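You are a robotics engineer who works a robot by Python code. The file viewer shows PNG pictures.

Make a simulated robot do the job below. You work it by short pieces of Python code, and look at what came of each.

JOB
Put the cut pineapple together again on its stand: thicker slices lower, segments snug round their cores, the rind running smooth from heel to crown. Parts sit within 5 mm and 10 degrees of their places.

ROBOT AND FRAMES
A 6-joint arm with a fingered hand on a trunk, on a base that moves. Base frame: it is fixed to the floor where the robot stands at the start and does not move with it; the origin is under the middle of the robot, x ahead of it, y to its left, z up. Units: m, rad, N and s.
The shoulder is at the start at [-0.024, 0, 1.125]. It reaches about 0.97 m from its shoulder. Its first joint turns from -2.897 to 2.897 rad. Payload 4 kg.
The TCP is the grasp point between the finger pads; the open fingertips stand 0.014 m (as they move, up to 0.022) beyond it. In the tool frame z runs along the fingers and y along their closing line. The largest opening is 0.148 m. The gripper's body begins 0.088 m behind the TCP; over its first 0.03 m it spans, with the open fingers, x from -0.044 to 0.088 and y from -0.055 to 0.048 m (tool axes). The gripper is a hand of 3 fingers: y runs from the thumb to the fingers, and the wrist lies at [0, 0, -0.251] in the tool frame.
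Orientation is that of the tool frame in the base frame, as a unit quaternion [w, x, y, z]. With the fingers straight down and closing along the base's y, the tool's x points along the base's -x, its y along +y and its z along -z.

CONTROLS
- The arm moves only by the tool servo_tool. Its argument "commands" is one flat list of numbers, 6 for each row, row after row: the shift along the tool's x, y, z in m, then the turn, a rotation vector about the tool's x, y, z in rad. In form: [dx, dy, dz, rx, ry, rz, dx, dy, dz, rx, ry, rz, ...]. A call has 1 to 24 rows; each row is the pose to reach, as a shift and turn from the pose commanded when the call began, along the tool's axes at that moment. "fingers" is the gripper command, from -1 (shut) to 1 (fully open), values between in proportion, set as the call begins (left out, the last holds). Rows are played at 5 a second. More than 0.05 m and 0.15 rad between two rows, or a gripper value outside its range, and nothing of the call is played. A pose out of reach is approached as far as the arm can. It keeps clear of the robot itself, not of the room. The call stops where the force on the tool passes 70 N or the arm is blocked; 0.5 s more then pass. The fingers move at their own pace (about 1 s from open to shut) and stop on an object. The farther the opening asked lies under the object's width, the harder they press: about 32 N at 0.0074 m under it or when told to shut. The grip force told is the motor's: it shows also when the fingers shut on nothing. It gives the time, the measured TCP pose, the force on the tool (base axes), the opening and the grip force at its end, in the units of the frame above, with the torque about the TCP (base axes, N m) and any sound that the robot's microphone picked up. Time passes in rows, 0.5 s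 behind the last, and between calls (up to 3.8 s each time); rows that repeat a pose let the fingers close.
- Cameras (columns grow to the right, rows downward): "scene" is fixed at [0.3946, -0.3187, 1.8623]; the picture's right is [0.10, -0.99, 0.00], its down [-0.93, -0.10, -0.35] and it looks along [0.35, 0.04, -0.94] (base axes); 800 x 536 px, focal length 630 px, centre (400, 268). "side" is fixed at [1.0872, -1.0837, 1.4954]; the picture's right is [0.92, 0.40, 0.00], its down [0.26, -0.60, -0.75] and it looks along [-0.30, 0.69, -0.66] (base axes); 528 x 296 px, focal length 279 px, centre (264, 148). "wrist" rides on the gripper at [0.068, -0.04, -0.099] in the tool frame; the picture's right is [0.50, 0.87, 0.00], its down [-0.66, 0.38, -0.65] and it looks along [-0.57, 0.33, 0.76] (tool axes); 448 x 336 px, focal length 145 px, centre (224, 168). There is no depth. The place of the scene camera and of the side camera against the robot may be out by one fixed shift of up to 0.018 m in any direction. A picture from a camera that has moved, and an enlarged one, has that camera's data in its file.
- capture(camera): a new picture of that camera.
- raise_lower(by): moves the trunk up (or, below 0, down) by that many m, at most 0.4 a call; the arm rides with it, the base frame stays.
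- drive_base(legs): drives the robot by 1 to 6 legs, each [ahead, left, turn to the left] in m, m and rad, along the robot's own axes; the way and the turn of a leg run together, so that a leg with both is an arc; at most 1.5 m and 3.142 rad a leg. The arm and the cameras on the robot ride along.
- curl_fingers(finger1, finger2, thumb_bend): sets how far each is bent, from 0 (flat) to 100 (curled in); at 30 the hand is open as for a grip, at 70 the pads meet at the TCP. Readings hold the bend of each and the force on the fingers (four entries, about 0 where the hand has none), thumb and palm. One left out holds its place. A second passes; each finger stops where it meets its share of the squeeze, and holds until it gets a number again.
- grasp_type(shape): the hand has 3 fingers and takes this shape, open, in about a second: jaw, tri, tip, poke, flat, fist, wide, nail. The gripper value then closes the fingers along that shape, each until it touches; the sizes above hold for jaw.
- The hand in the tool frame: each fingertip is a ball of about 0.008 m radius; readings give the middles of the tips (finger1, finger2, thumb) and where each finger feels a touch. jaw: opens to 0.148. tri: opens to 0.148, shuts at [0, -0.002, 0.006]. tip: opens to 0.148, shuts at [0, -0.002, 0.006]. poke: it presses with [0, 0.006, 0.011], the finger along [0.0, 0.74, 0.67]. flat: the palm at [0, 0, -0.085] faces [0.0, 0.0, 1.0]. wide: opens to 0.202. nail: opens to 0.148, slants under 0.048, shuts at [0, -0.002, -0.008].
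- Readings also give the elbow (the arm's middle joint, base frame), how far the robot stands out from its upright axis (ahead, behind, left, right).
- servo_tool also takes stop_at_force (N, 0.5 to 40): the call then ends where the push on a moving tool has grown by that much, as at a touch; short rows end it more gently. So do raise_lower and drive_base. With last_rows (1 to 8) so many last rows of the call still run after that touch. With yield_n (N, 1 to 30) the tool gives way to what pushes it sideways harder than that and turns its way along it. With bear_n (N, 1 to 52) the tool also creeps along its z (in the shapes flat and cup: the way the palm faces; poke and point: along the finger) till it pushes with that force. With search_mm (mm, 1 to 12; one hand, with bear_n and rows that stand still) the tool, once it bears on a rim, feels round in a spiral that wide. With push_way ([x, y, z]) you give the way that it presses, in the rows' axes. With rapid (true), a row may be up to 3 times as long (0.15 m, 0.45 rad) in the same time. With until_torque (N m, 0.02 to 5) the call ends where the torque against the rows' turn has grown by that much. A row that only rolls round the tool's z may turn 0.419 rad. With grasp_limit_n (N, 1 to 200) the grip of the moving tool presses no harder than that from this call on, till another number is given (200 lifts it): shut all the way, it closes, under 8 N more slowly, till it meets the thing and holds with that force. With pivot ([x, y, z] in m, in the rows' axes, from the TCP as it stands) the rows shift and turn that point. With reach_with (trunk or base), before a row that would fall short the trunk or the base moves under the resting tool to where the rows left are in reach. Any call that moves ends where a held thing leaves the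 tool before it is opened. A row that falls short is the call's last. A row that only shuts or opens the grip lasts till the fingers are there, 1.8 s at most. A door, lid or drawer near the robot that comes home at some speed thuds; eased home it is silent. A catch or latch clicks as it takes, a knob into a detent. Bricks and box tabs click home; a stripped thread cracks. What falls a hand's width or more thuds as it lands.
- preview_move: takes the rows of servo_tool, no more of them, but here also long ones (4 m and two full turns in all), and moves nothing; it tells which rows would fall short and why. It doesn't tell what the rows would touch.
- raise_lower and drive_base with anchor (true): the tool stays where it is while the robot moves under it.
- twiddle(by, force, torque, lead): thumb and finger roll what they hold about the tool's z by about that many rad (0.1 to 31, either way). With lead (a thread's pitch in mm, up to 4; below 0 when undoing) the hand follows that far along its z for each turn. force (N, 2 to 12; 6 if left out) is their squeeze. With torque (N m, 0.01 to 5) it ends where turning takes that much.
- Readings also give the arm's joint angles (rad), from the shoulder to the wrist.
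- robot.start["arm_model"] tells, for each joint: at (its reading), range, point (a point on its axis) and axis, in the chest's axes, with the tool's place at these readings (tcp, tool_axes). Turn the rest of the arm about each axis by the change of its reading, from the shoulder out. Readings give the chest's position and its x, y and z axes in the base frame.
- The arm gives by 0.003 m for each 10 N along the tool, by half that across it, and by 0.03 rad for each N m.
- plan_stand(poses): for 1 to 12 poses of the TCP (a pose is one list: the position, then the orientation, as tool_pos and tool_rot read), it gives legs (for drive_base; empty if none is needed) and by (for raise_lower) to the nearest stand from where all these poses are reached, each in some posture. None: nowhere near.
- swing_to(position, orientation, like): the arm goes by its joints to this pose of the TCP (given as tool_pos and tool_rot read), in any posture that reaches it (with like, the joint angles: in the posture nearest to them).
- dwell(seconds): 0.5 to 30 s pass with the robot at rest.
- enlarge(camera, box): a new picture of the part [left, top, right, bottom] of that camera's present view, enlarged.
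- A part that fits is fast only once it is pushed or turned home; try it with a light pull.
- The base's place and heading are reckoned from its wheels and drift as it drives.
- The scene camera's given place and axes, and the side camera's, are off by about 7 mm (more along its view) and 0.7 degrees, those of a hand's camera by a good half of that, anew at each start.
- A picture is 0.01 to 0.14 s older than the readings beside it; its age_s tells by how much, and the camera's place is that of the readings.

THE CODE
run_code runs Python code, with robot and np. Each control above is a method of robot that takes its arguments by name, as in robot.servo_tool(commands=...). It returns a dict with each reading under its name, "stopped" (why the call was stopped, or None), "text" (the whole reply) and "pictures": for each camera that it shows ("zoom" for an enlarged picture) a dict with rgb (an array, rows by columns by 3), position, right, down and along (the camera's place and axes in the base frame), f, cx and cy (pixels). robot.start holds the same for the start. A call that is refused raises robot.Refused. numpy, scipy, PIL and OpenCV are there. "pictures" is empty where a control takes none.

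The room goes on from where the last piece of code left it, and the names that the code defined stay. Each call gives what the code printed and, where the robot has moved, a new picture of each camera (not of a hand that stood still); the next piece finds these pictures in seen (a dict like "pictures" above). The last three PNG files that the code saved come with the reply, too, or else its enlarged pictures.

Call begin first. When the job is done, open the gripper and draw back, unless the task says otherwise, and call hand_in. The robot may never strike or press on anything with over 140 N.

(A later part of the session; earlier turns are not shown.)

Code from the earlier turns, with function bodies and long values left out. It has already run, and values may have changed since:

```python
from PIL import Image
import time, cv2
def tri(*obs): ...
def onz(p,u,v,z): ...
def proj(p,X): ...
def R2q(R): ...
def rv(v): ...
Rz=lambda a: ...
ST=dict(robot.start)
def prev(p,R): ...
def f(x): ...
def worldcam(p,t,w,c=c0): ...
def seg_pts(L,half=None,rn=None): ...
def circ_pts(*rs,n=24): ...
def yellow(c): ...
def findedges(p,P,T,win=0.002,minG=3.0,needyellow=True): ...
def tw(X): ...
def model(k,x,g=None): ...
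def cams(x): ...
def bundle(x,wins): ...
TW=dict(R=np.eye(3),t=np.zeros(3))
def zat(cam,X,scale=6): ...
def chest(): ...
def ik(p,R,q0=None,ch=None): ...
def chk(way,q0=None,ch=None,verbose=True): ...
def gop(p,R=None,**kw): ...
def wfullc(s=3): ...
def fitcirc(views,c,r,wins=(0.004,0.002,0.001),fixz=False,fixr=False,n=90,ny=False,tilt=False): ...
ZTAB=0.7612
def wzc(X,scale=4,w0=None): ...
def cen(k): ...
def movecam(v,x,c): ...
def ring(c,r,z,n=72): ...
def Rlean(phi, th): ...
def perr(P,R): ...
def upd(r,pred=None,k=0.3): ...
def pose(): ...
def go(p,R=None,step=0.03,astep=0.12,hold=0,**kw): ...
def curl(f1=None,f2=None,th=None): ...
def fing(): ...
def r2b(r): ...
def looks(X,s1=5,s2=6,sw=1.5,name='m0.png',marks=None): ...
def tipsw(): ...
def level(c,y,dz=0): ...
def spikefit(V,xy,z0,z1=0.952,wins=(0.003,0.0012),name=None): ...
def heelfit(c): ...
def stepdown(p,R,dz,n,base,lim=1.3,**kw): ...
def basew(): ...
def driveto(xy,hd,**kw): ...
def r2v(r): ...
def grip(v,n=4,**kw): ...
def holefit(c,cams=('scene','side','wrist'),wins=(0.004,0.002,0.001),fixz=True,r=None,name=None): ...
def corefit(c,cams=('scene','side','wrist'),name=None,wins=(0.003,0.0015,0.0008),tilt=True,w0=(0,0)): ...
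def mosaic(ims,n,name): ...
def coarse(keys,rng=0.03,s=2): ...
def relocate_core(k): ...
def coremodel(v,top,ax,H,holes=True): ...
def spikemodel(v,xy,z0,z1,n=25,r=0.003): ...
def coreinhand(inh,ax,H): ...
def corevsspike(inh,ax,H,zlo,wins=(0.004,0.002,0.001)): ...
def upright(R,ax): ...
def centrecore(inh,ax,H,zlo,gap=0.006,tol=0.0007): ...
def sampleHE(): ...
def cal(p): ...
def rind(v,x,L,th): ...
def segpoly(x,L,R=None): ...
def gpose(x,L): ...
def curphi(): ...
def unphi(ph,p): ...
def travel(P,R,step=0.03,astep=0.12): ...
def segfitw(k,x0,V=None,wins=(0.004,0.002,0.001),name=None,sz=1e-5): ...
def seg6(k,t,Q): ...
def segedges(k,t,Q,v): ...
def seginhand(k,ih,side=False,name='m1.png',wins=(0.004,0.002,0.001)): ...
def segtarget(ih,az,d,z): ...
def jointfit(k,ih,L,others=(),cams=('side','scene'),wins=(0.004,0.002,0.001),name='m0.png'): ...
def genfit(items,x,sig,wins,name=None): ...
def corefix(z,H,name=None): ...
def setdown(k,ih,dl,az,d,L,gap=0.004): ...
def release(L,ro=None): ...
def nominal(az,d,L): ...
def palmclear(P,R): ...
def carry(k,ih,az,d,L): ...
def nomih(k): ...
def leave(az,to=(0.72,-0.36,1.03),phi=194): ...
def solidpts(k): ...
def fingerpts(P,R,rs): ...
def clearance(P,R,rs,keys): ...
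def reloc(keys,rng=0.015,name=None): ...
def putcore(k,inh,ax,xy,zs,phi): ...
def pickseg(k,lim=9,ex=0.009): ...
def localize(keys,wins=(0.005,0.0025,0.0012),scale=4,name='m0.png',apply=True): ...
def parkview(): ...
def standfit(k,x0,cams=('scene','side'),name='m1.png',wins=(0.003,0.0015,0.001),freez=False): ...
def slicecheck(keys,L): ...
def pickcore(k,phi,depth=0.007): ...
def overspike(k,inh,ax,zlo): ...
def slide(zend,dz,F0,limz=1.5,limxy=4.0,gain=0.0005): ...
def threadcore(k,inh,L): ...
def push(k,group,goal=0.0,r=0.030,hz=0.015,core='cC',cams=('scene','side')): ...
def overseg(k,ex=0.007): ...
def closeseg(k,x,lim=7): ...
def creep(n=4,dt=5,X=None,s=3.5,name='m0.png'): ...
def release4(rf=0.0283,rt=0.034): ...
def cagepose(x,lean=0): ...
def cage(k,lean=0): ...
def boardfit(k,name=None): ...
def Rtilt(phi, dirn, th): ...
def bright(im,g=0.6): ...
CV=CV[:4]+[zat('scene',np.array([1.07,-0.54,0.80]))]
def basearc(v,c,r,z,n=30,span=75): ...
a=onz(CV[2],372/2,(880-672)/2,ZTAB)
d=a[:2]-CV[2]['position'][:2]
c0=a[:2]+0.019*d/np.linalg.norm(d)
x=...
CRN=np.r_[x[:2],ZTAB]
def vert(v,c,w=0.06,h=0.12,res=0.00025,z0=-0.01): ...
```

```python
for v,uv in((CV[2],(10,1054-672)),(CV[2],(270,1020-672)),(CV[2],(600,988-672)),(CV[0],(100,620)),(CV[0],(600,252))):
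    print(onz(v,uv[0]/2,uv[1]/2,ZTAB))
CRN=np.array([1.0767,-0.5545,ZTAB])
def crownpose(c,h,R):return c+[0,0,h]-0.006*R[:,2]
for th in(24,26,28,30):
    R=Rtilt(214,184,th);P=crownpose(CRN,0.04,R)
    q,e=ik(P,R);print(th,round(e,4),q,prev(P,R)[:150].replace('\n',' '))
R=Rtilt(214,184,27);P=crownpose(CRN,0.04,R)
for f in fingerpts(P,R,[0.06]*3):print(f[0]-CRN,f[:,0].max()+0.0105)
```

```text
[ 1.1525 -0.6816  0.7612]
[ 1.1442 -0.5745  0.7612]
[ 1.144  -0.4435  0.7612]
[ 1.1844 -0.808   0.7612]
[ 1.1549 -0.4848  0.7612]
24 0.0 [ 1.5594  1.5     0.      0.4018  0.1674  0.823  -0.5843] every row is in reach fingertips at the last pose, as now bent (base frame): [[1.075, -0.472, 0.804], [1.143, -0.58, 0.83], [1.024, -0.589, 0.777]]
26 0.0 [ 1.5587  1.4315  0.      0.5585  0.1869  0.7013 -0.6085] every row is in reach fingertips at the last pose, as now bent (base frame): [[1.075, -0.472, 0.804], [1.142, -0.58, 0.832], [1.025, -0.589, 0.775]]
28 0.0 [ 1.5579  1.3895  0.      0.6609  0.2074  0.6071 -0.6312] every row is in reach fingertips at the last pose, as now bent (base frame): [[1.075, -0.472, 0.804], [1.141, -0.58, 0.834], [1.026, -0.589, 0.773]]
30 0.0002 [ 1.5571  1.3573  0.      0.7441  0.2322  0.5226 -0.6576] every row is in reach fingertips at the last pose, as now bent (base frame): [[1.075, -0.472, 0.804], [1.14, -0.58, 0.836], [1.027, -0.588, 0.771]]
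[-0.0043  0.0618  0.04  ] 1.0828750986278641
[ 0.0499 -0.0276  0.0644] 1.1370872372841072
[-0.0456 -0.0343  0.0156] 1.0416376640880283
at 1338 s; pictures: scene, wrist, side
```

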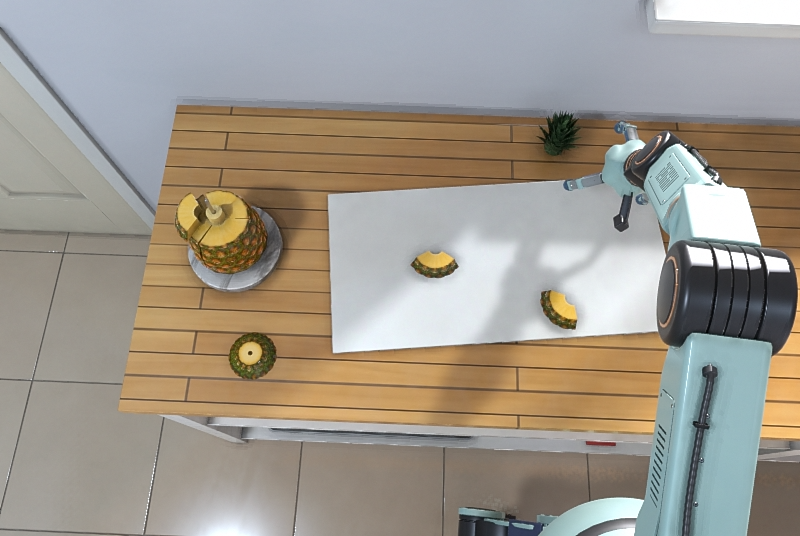

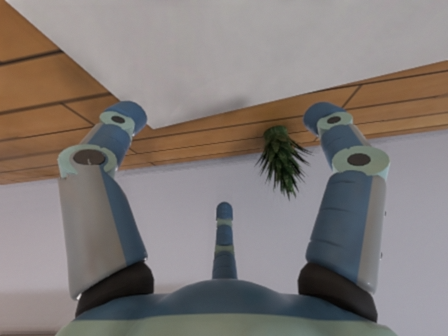

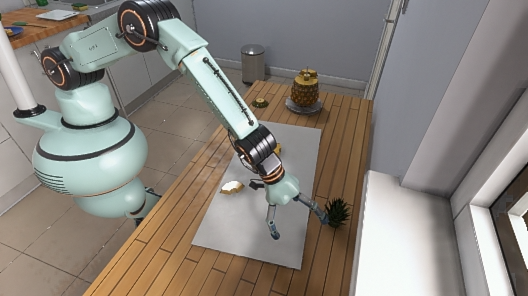

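```python
sc=cal(robot.capture(camera='scene')['pictures']['scene']);sd=cal(robot.capture(camera='side')['pictures']['side'])
a=cal(robot.enlarge(camera='scene',box=[590,0,723,89])['pictures']['zoom']);b=cal(robot.enlarge(camera='side',box=[330,150,418,199])['pictures']['zoom'])
mosaic([a['rgb'],b['rgb']],2,'m0.png')
print(tri((sc,655,22),(sd,369,171)))
```

```text
(array([ 1.1173, -0.6337,  1.0761]), [0.0004, 0.0004])
at 1338 s; pictures: m0.png
```

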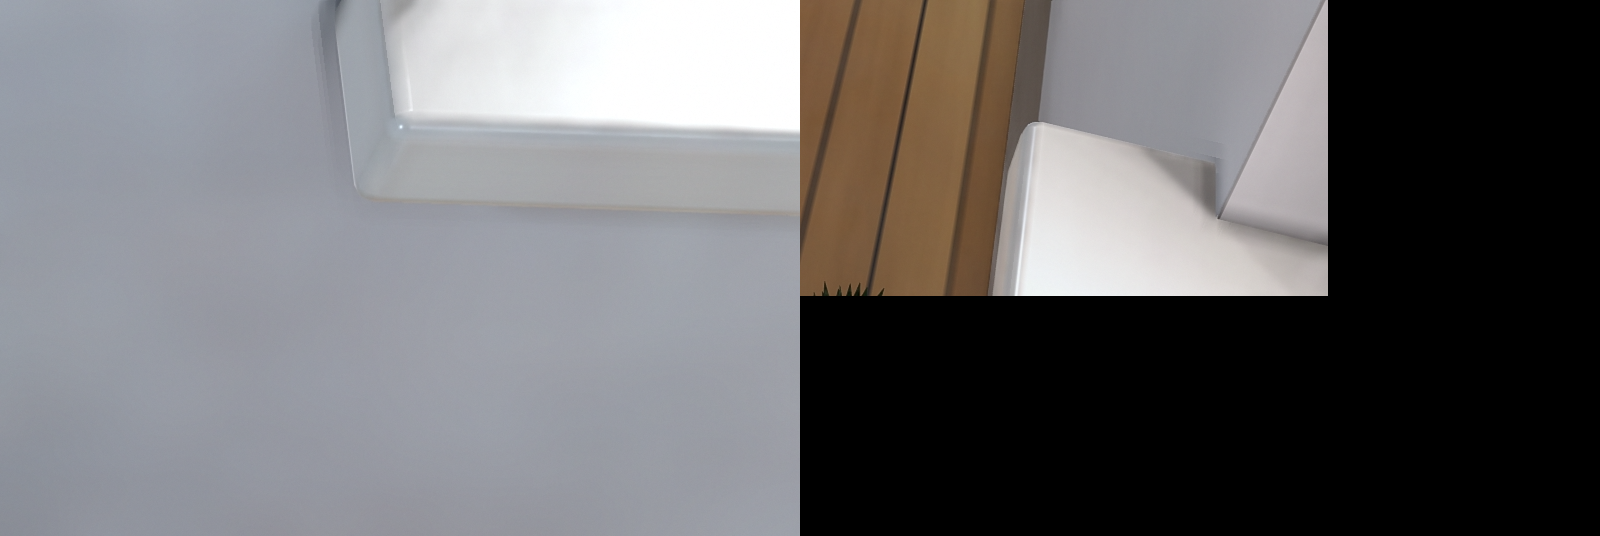

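```python
def crownfit(c,name='m1.png',r=0.0193,wins=(0.005,0.0025,0.0012),z=None,s=3):
    z=c[2] if z is None else z
    v=wzc(c+[0,0,0.02],s)
    def fn(x):
        P,T=basearc(v,x,r,z+0.0004,36,80);return P,T
    x,info=genfit([(v,fn,False)],c[:2],[0.005,0.005],wins,name);print('crown',x,np.round((x-c[:2])*1000,1),info);return np.r_[x,z]
RC_=Rtilt(214,184,25.5)
grip(r2v(0.057),4)
P=crownpose(CRN,0.155,RC_)
travel([0.97,-0.58,P[2]],RC_,step=0.02)
gop(P,RC_,step=0.012,stop_at_force=3);assert not ST['stopped']
c1=crownfit(CRN)
P=crownpose(c1,0.10,RC_);print(chk([(P,RC_),(crownpose(c1,0.04,RC_),RC_)]))
go(P,RC_,step=0.005,stop_at_force=2.5);fing()
c2=crownfit(c1,'m2.png')
V=looks(CRN+[0,0,0.06],6,4,1.5)
```

```text
r [57.1 57.3 56.6] z [6.6 6.4 6.3] bend [44.0, 44.0, 44.0] ff [0.0, 0.1, 0.1, 0.0, 0.1, 0.0] gf 0.0 F [-0.1, -0.7, 0.0] T [0.01, 0.01, -0.02] {}
crown [ 1.0774 -0.5545] [ 0.7 -0. ] n [30] med 0.46 inl 0.87
chk True err 0.0002 marg 0.49 q [ 1.5591  1.4476  0.      0.521   0.1816  0.7309 -0.6022]
True
  r [57.1 56.4 56.6] z [6.6 6.1 6.3] bend [44.0, 44.0, 44.0] ff [0.0, 0.1, 0.0, 0.0, 0.0, 0.0] gf 0.1 F [0.3, 0.3, 0.1] T [0.03, -0.02, -0.01] {}
crown [ 1.0752 -0.5547] [-2.1 -0.1] n [36] med 0.40 inl 0.92
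at 1349 s; pictures: scene, wrist, side, m1.png, m2.png, m0.png
```

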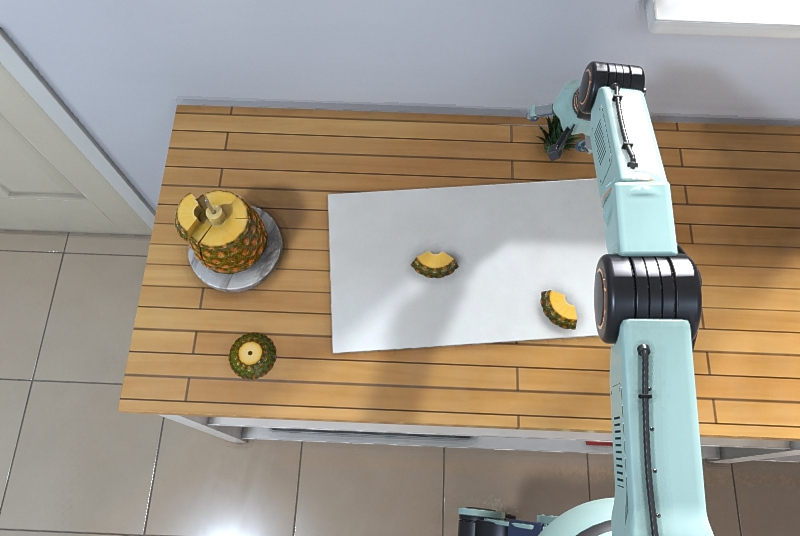

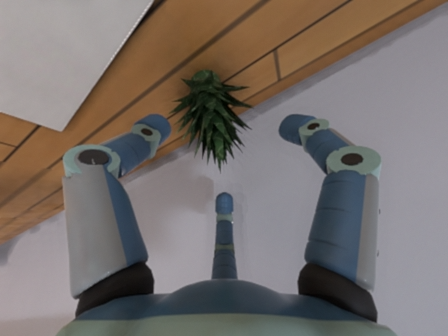

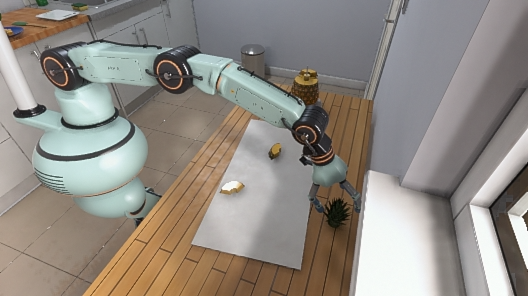

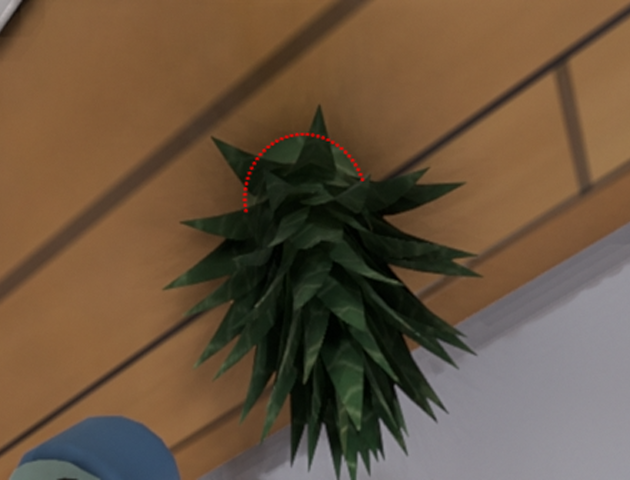

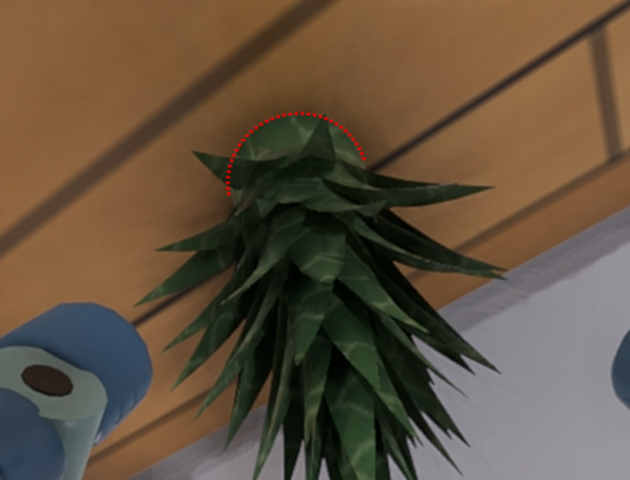

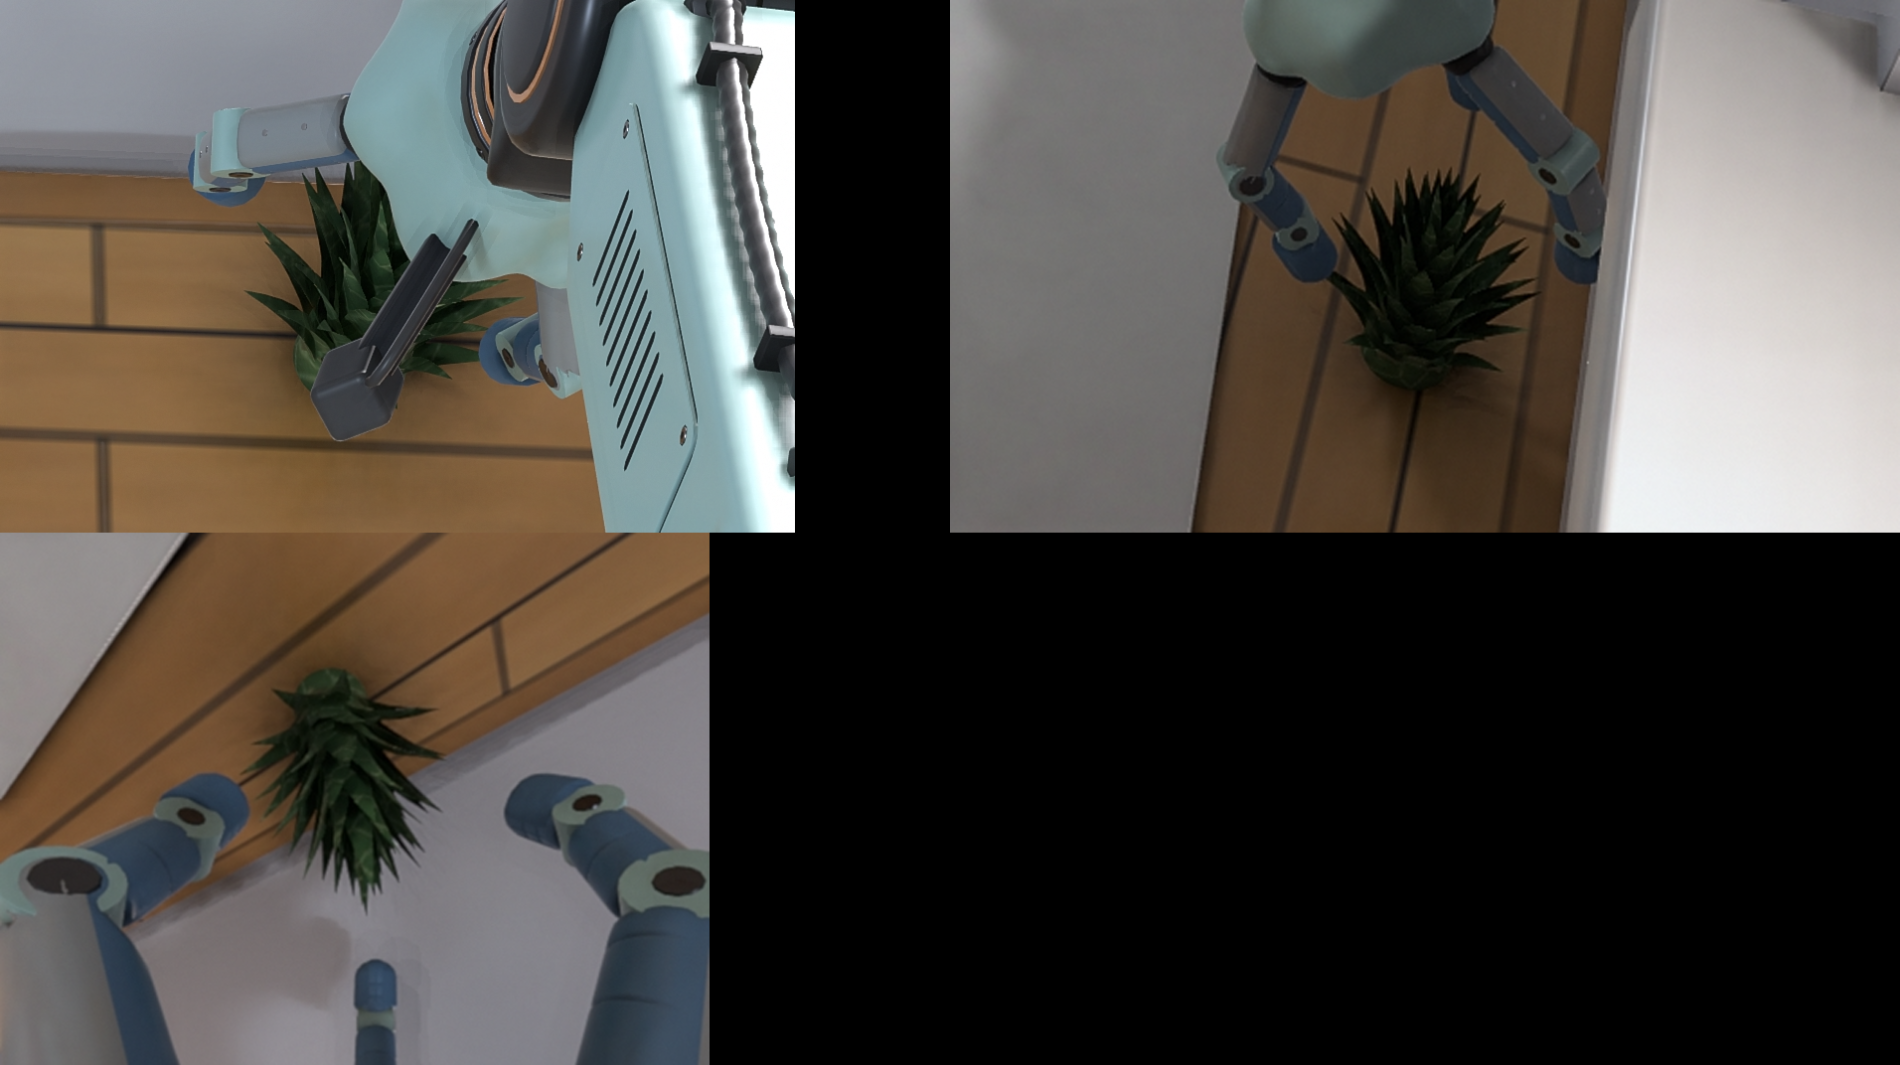

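```python
def greenmask(im):
    f=im.astype(np.float32);return ((f[...,1]>f[...,0]*1.02)&(f[...,1]>f[...,2]*1.05)&(f.sum(-1)<200)).astype(np.float32)
def cshift(a,b):
    A=cv2.GaussianBlur(cv2.cvtColor(a,cv2.COLOR_RGB2GRAY).astype(np.float32),(0,0),1);B=cv2.GaussianBlur(cv2.cvtColor(b,cv2.COLOR_RGB2GRAY).astype(np.float32),(0,0),1)
    m=cv2.dilate(cv2.morphologyEx(greenmask(a),cv2.MORPH_OPEN,np.ones((3,3))),np.ones((5,5)))>0
    pts=cv2.goodFeaturesToTrack(A,60,0.02,5,mask=m.astype(np.uint8))
    q,st,_=cv2.calcOpticalFlowPyrLK(A.astype(np.uint8),B.astype(np.uint8),pts,None,winSize=(15,15),maxLevel=2)
    d=(q-pts)[st[:,0]>0,0];return np.round(np.median(d,0),1)
XC=CRN+[0,0,0.045];ref=zat('side',XC)['rgb']
for h in(0.085,0.07,0.055,0.042):
    r=go(crownpose(c2,h,RC_),RC_,step=0.004,hold=2,stop_at_force=2.5)
    cur=zat('side',XC)['rgb'];s=cshift(ref,cur);print(h,s,r['finger forces'],r.get('mean force'))
    if r['stopped'] or np.abs(s).max()>1.5:break
c3=crownfit(c2,'m2.png');print(tipsw()-c3)
V=looks(CRN+[0,0,0.05],6,5,1.5)
```

```text
0.085 [ 0. -0.] [0.0, 0.0, 0.1, 0.0, 0.0, 0.1] [-0.54, -0.31, -0.17]
0.07 [ 0. -0.] [0.1, 0.0, 0.0, 0.1, 0.1, 0.0] [0.28, -0.05, -0.08]
0.055 [-0. -0.] [0.0, 0.0, 0.1, 0.1, 0.0, 0.1] [-0.28, 0.13, 0.08]
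0.042 [-0.3  0. ] [0.1, 0.0, 0.1, 0.0, 0.0, 0.0] [-0.15, 0.27, 0.0]
crown [ 1.0769 -0.5548] [ 1.7 -0.2] n [36] med 0.28 inl 0.94
[[-0.0057  0.0568  0.0413]
 [ 0.0448 -0.0244  0.0632]
 [-0.0443 -0.0307  0.0208]]
at 1354 s; pictures: scene, wrist, side, m2.png, m0.png
```

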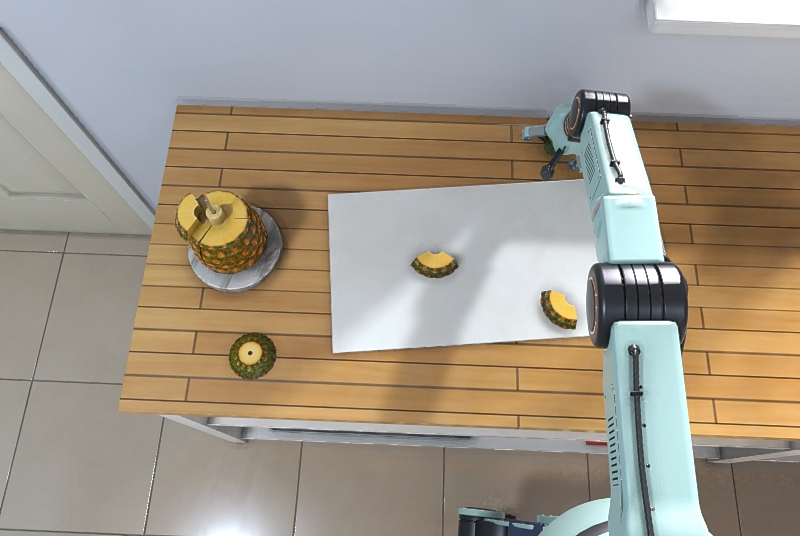

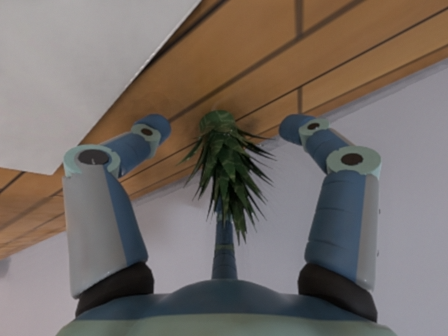

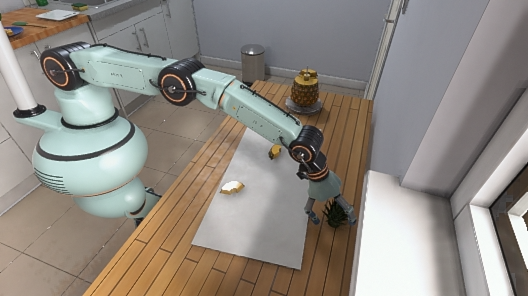

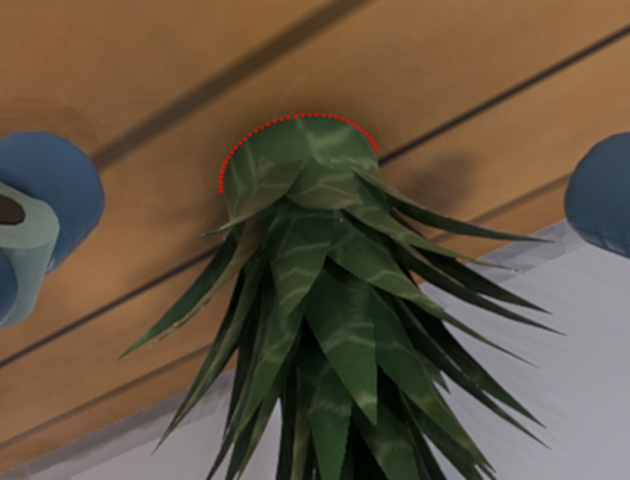

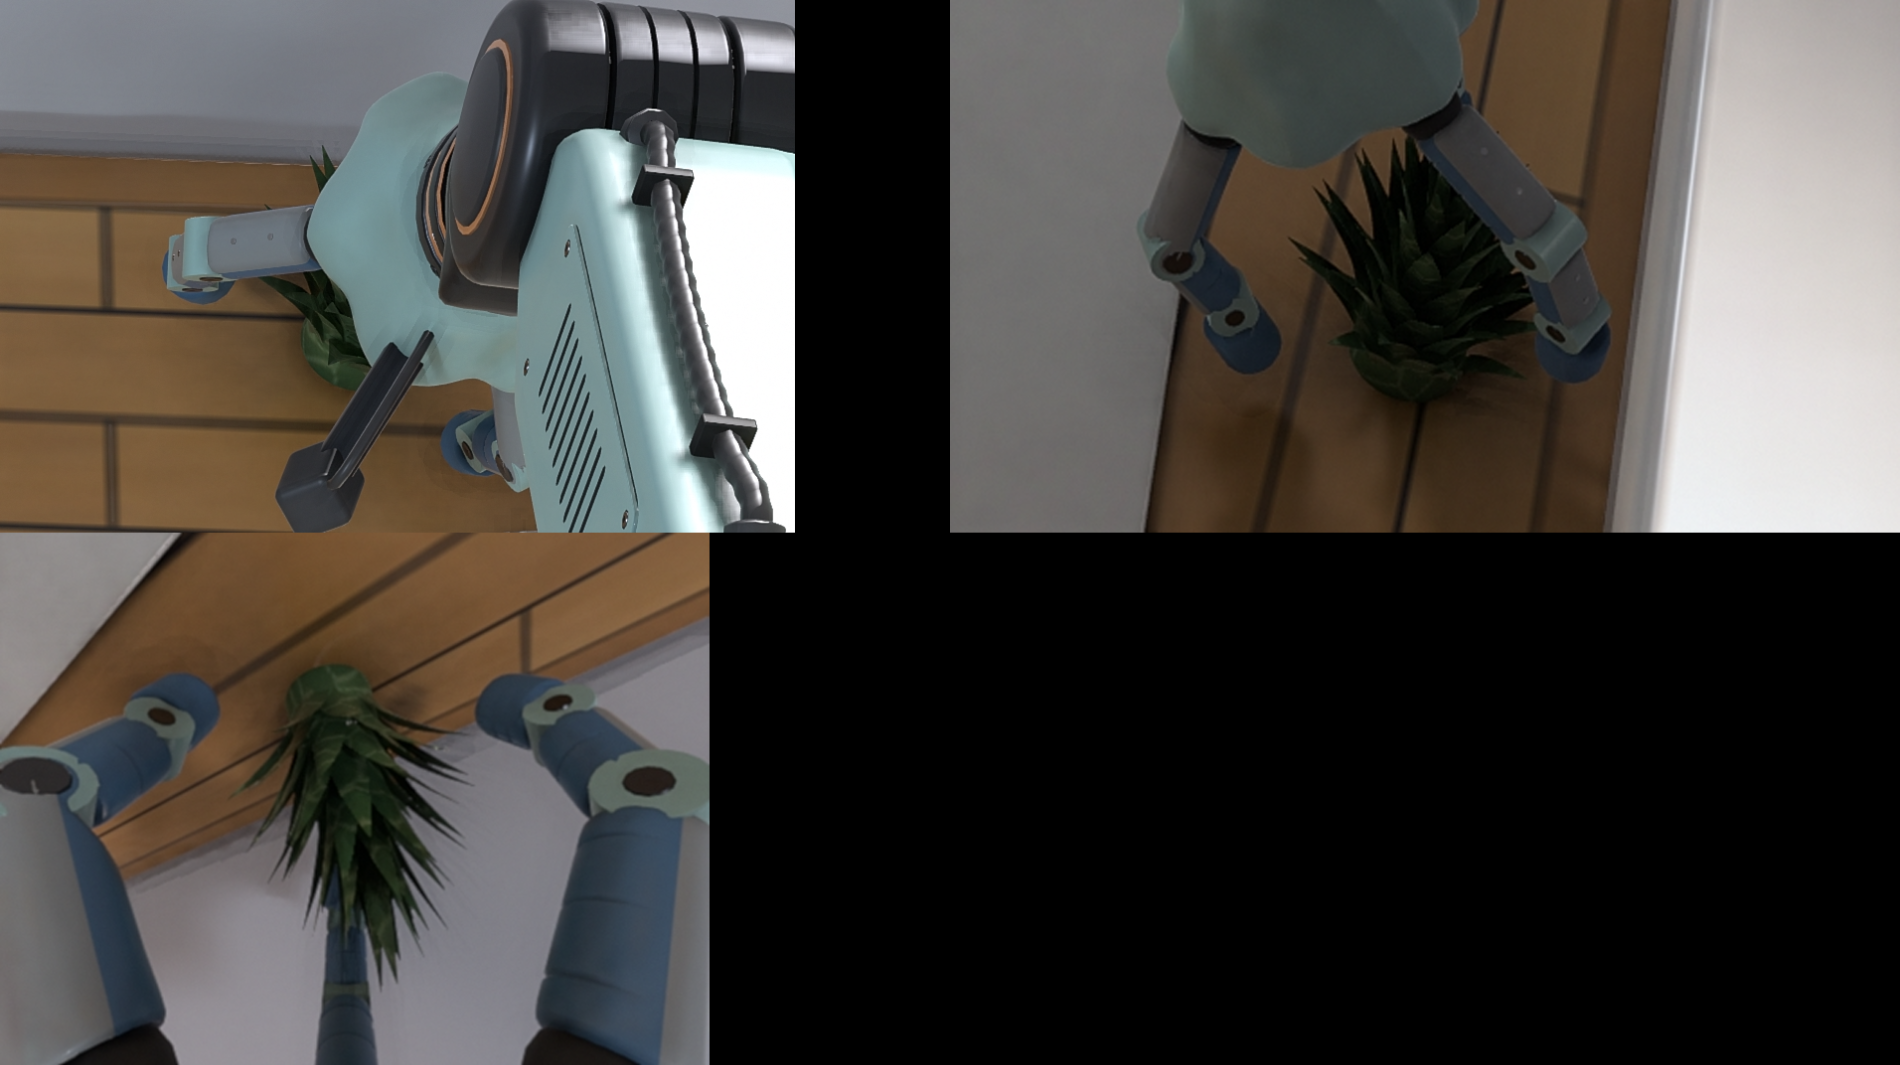

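```python
c3=np.array([1.0765,-0.5547,ZTAB]);go(crownpose(c3,0.040,RC_),RC_,step=0.002,hold=1)
ref=zat('side',XC)['rgb'];ims=[ref]
for r_ in(0.051,0.046,0.041,0.037,0.033,0.030,0.027,0.024,0.021):
    r=grip(r2v(r_),5,grasp_limit_n=4);cur=zat('side',XC)['rgb'];s=cshift(ref,cur);print(r_,s);ims.append(cur)
    if max(r['finger forces'])>0.5 or np.abs(s).max()>2.5:break
mosaic([bright(i) for i in ims],3,'m0.png')
```

```text
r [51.5 51.2 50.8] z [6.5 6.3 6.5] bend [47.0, 47.0, 47.0] ff [0.1, 0.1, 0.1, 0.1, 0.1, 0.1] gf 0.0 F [-0.2, -1.4, 0.3] T [-0.02, 0.03, 0.0] {}
0.051 [-0.2 -0. ]
  r [46.1 45.1 46.5] z [6.  6.8 5.6] bend [50.0, 50.0, 50.0] ff [0.0, 0.0, 0.0, 0.0, 0.0, 0.0] gf 0.1 F [0.3, -0.2, 1.0] T [-0.02, -0.01, -0.01] {}
0.046 [-6.6 -3. ]
at 1358 s; pictures: scene, wrist, side, m0.png
```

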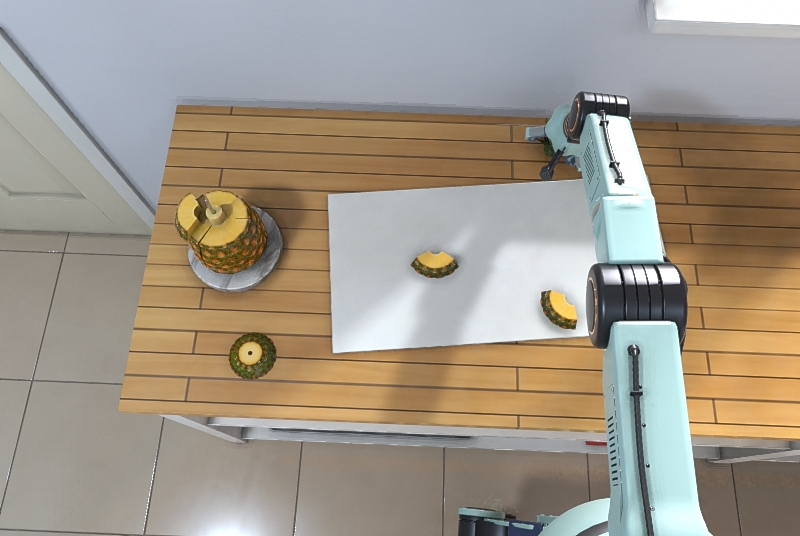

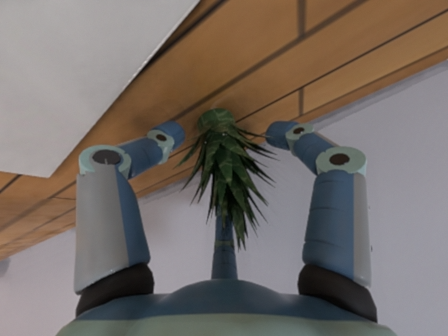

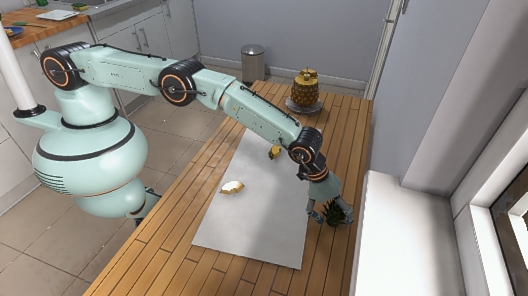

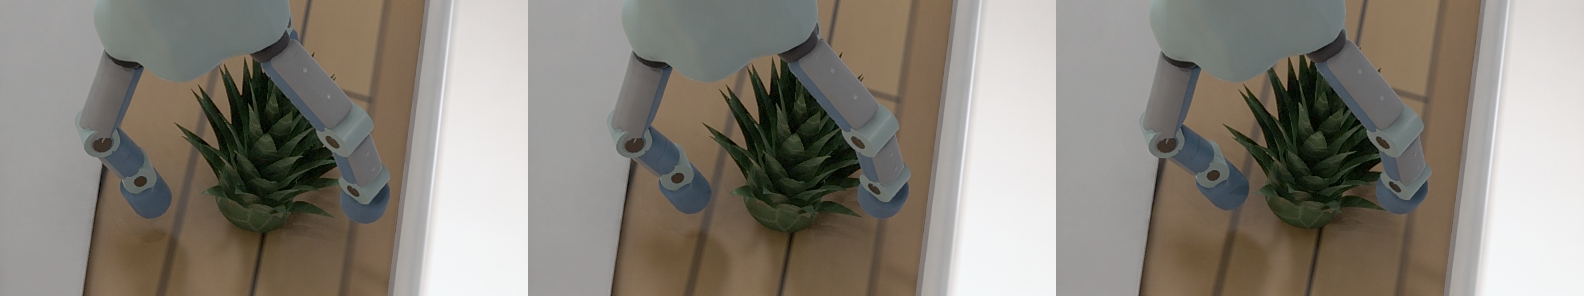

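```python
c4=crownfit(c3,'m2.png');ims=[]
for r_ in(0.0438,0.0416,0.0394,0.0372,0.035,0.0328):
    r=grip(r2v(r_),5,grasp_limit_n=3);cur=zat('side',XC)['rgb'];s=cshift(ref,cur);print(r_,s);ims.append(cur)
    c4=crownfit(c4,None)
    if min(r['finger forces'][i] for i in(0,1,4))>0.4 or max(r['finger forces'])>1.2 or np.abs(s).max()>22:break
print(tipsw()-c4)
mosaic([bright(i) for i in ims],3,'m0.png');c4=crownfit(c4,'m2.png')
```

```text
crown [ 1.0744 -0.554 ] [-2.1  0.7] n [36] med 0.18 inl 0.97
  r [43.7 44.7 44.7] z [6.4 6.  5.8] bend [51.0, 51.0, 51.0] ff [0.0, 0.1, 0.1, 0.1, 0.0, 0.0] gf 0.0 F [0.2, -0.1, -0.5] T [0.01, 0.05, 0.01] {}
0.0438 [-6.6 -3.6]
crown [ 1.0746 -0.5538] [0.2 0.2] n [36] med 0.25 inl 0.94
  r [41.4 41.9 41.1] z [5.5 6.3 4.9] bend [52.0, 52.0, 52.0] ff [0.0, 0.1, 0.0, 0.1, 0.0, 0.1] gf 0.0 F [0.2, -0.4, -0.5] T [-0.01, -0.01, 0.05] {}
0.0416 [-7.8 -6.3]
crown [ 1.0746 -0.5536] [-0.   0.2] n [36] med 0.37 inl 0.92
  r [39.3 39.3 38.8] z [6.5 5.7 6. ] bend [53.0, 53.0, 53.0] ff [0.1, 0.1, 0.0, 0.0, 0.0, 0.0] gf 0.1 F [-0.5, 0.0, 0.2] T [0.01, 0.0, -0.01] {}
0.0394 [-9.2 -7.3]
crown [ 1.0747 -0.5534] [0.1 0.2] n [36] med 0.30 inl 0.89
  r [38.2 38.4 36.8] z [6.  6.8 5.8] bend [54.0, 54.0, 54.0] ff [0.0, 0.1, 0.0, 0.1, 0.0, 0.0] gf 0.1 F [0.0, 0.8, -0.5] T [0.0, 0.02, 0.02] {}
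0.0372 [-10.2  -8.4]
crown [ 1.0748 -0.5533] [0.1 0.1] n [36] med 0.35 inl 0.89
  r [35.1 35.7 35.3] z [5.6 6.6 5.3] bend [55.0, 55.0, 55.0] ff [0.0, 0.1, 0.0, 0.0, 0.0, 0.0] gf 0.1 F [-0.1, 0.8, -0.9] T [-0.01, 0.01, -0.01] {}
0.035 [-12.2  -7.7]
crown [ 1.0747 -0.5533] [-0. -0.] n [36] med 0.49 inl 0.86
  r [33.9 32.9 32.7] z [5.5 5.4 6.2] bend [56.0, 56.0, 57.0] ff [0.1, 0.1, 0.0, 0.1, 0.1, 0.1] gf 0.1 F [-0.3, -0.5, 0.1] T [0.01, -0.01, -0.01] {}
0.0328 [-14.  -11.9]
crown [ 1.0737 -0.5529] [-1.   0.4] n [36] med 0.51 inl 0.86
[[ 0.0006  0.0323  0.0408]
 [ 0.0289 -0.0171  0.0531]
 [-0.0211 -0.0199  0.0278]]
crown [ 1.0737 -0.5529] [0. 0.] n [36] med 0.56 inl 0.89
at 1366 s; pictures: scene, wrist, side, m0.png, m2.png
```

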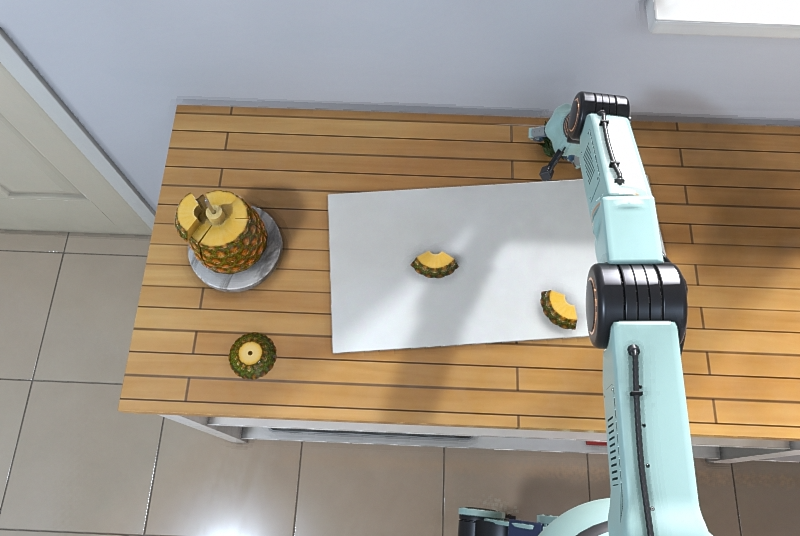

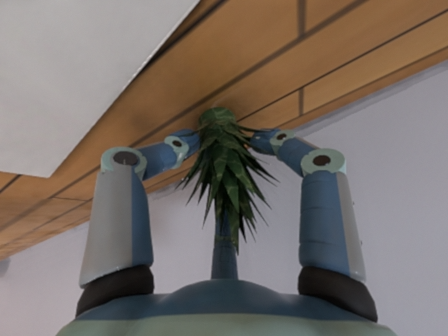

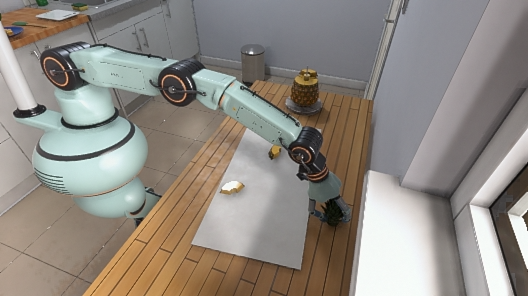

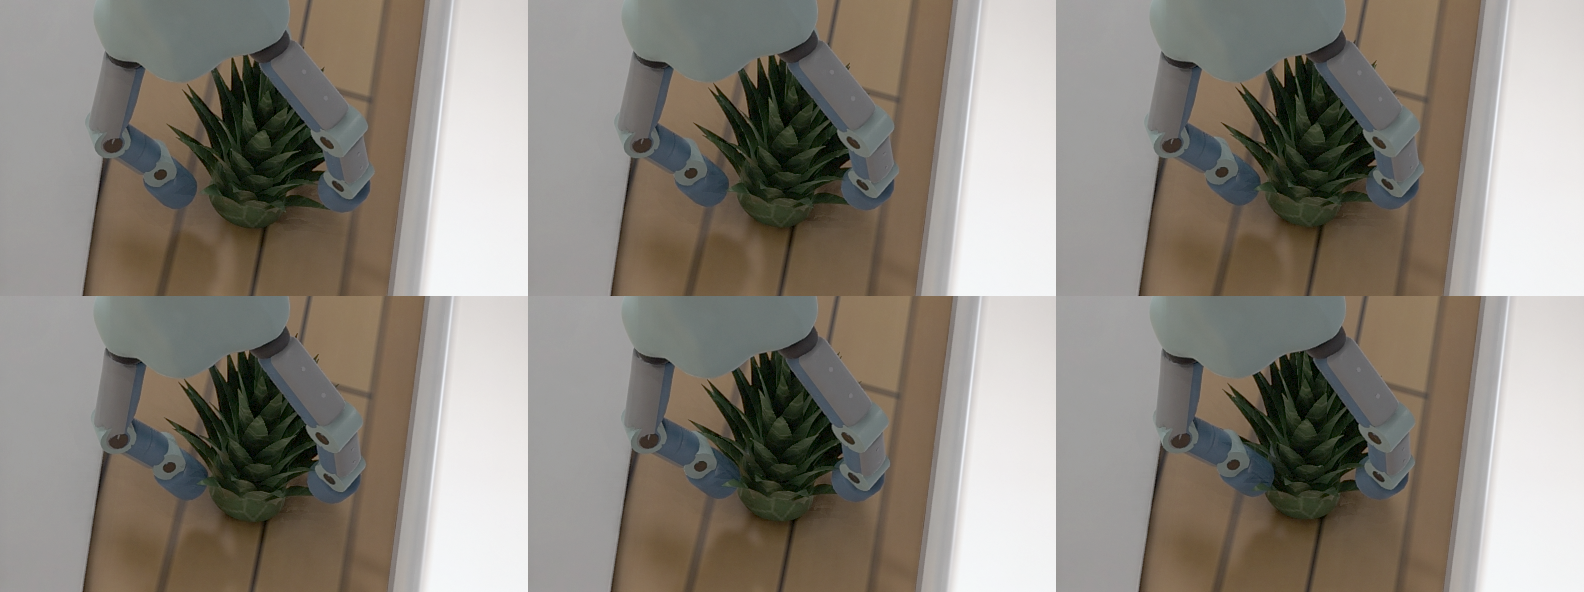

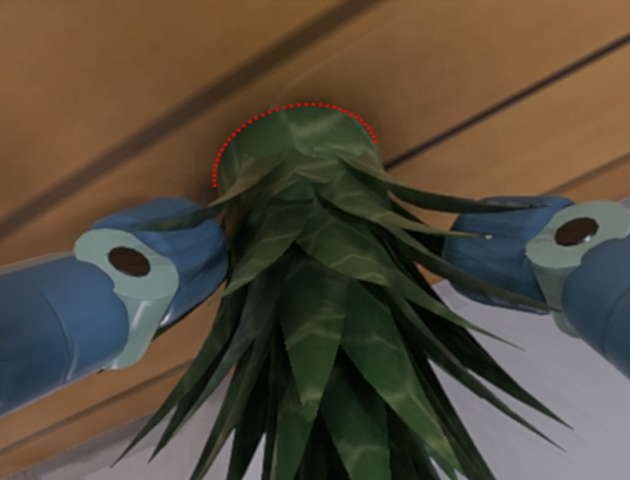

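```python
ims=[]
for r_ in(0.0306,0.0284,0.0262,0.024,0.0218,0.0196):
    r=grip(r2v(r_),5,grasp_limit_n=3);cur=zat('side',XC)['rgb'];s=cshift(ref,cur);print(r_,s);ims.append(cur)
    if min(r['finger forces'][i] for i in(0,1,4))>0.5 or max(r['finger forces'])>1.5:break
print(tipsw()-c4)
mosaic([bright(i) for i in ims],3,'m0.png');v=wzc(c4+[0,0,0.05],1.7);Image.fromarray(cv2.resize(bright(v['rgb']),None,fx=2,fy=2,interpolation=cv2.INTER_CUBIC)).save('m2.png')
```

```text
r [29.9 30.2 29.6] z [4.2 4.9 5.8] bend [58.0, 59.0, 58.0] ff [1.1, 0.0, 0.0, 0.0, 1.2, 0.0] gf 0.2 F [0.0, 0.2, -0.3] T [-0.02, 0.01, 0.02] {'touch': [[0.0222, 0.0105, 0.002], None, [-0.0002, -0.0249, 0.0031]]}
0.0306 [-12.7 -14.1]
  r [30.7 27.3 28.8] z [6.5 4.4 5.8] bend [58.0, 60.0, 58.0] ff [2.2, 0.7, 0.1, 0.0, 2.3, 0.0] gf 3.2 F [-0.4, 0.0, -1.1] T [-0.05, -0.03, -0.01] {'touch': [[0.0219, 0.0109, 0.002], [-0.0176, 0.0131, 0.0018], [-0.0004, -0.0228, 0.0035]]}
0.0284 [-14.7 -14.6]
[[ 0.001   0.0292  0.0398]
 [ 0.0241 -0.0142  0.052 ]
 [-0.0188 -0.0171  0.0295]]
at 1369 s; pictures: scene, wrist, side, m0.png, m2.png
```

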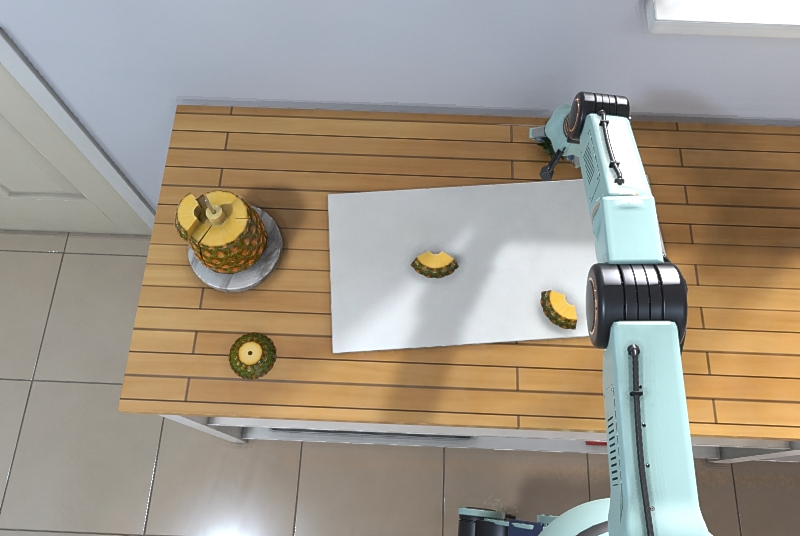

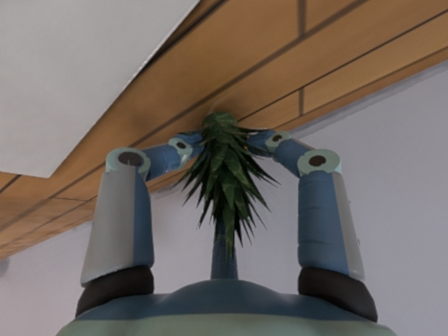

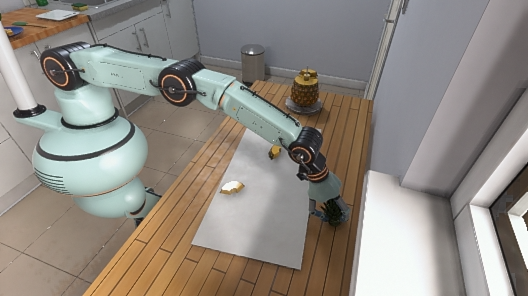

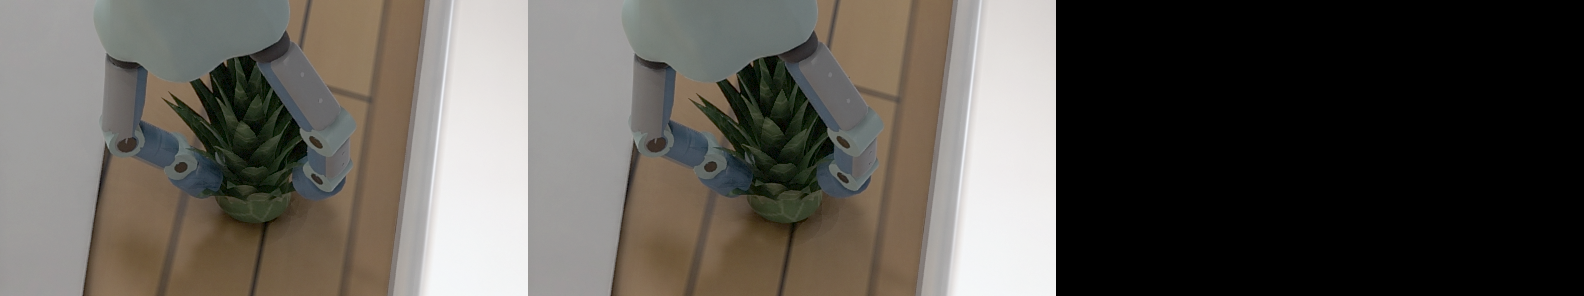

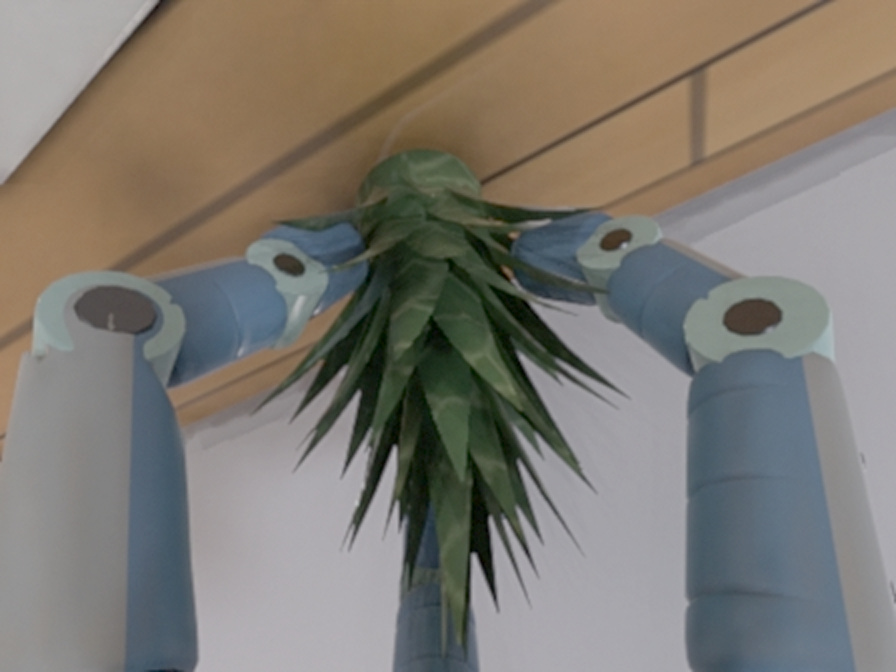

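```python
grip(r2v(0.02),7,grasp_limit_n=5);print(ST.get('mean force'))
p,R=pose();r=go(p+[0,0,0.015],R,step=0.002,hold=6,stop_at_force=5);fing();print(r.get('mean force'))
creep(2,3,X=p+[0,0,0.015],s=2,name='m1.png')
V=looks(CRN+[0,0,0.06],6,5,1.5)
```

```text
r [28.7 25.8 27.6] z [6.2 4.9 5.7] bend [59.0, 61.0, 59.0] ff [3.7, 1.9, 0.0, 0.0, 3.5, 0.0] gf 4.8 F [0.2, 0.6, -0.9] T [-0.02, -0.01, -0.01] {'touch': [[0.0205, 0.0105, 0.0023], [-0.0165, 0.0125, 0.002], [0.0005, -0.0219, 0.0029]]}
[-0.1, -0.08, -0.2]
  r [27.2 25.3 27.6] z [5.5 3.9 5.7] bend [60.0, 61.0, 59.0] ff [4.0, 1.5, 0.0, 0.0, 3.9, 0.1] gf 5.2 F [-0.2, 0.5, -1.6] T [0.0, -0.01, 0.0] {'touch': [[0.02, 0.0101, 0.0022], [-0.0171, 0.0113, 0.0022], [-0.0008, -0.0223, 0.0025]]}
[-0.07, 0.1, -0.81]
[0.09, -0.06, -0.73]  r [27.2 25.3 27.6] z [5.5 3.9 5.7] bend [59.0, 61.0, 59.0] ff [3.9, 1.4, 0.1, 0.0, 3.6, 0.0] gf 5.1 F [0.2, -0.1, -1.2] T [-0.03, -0.01, 0.01] {'touch': [[0.0215, 0.0095, 0.0012], [-0.0166, 0.0115, 0.0024], [-0.0005, -0.0216, 0.0029]]}
[0.01, 0.09, -0.65]  r [27.2 24.9 27.6] z [5.5 5.4 5.7] bend [59.0, 61.0, 59.0] ff [3.8, 1.5, 0.1, 0.0, 3.7, 0.0] gf 5.4 F [0.6, 0.7, -0.7] T [-0.01, -0.01, -0.02] {'touch': [[0.0212, 0.01, 0.0024], [-0.0156, 0.0121, 0.0021], [-0.0002, -0.0225, 0.0027]]}
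at 1379 s; pictures: scene, wrist, side, m1.png, m0.png
```

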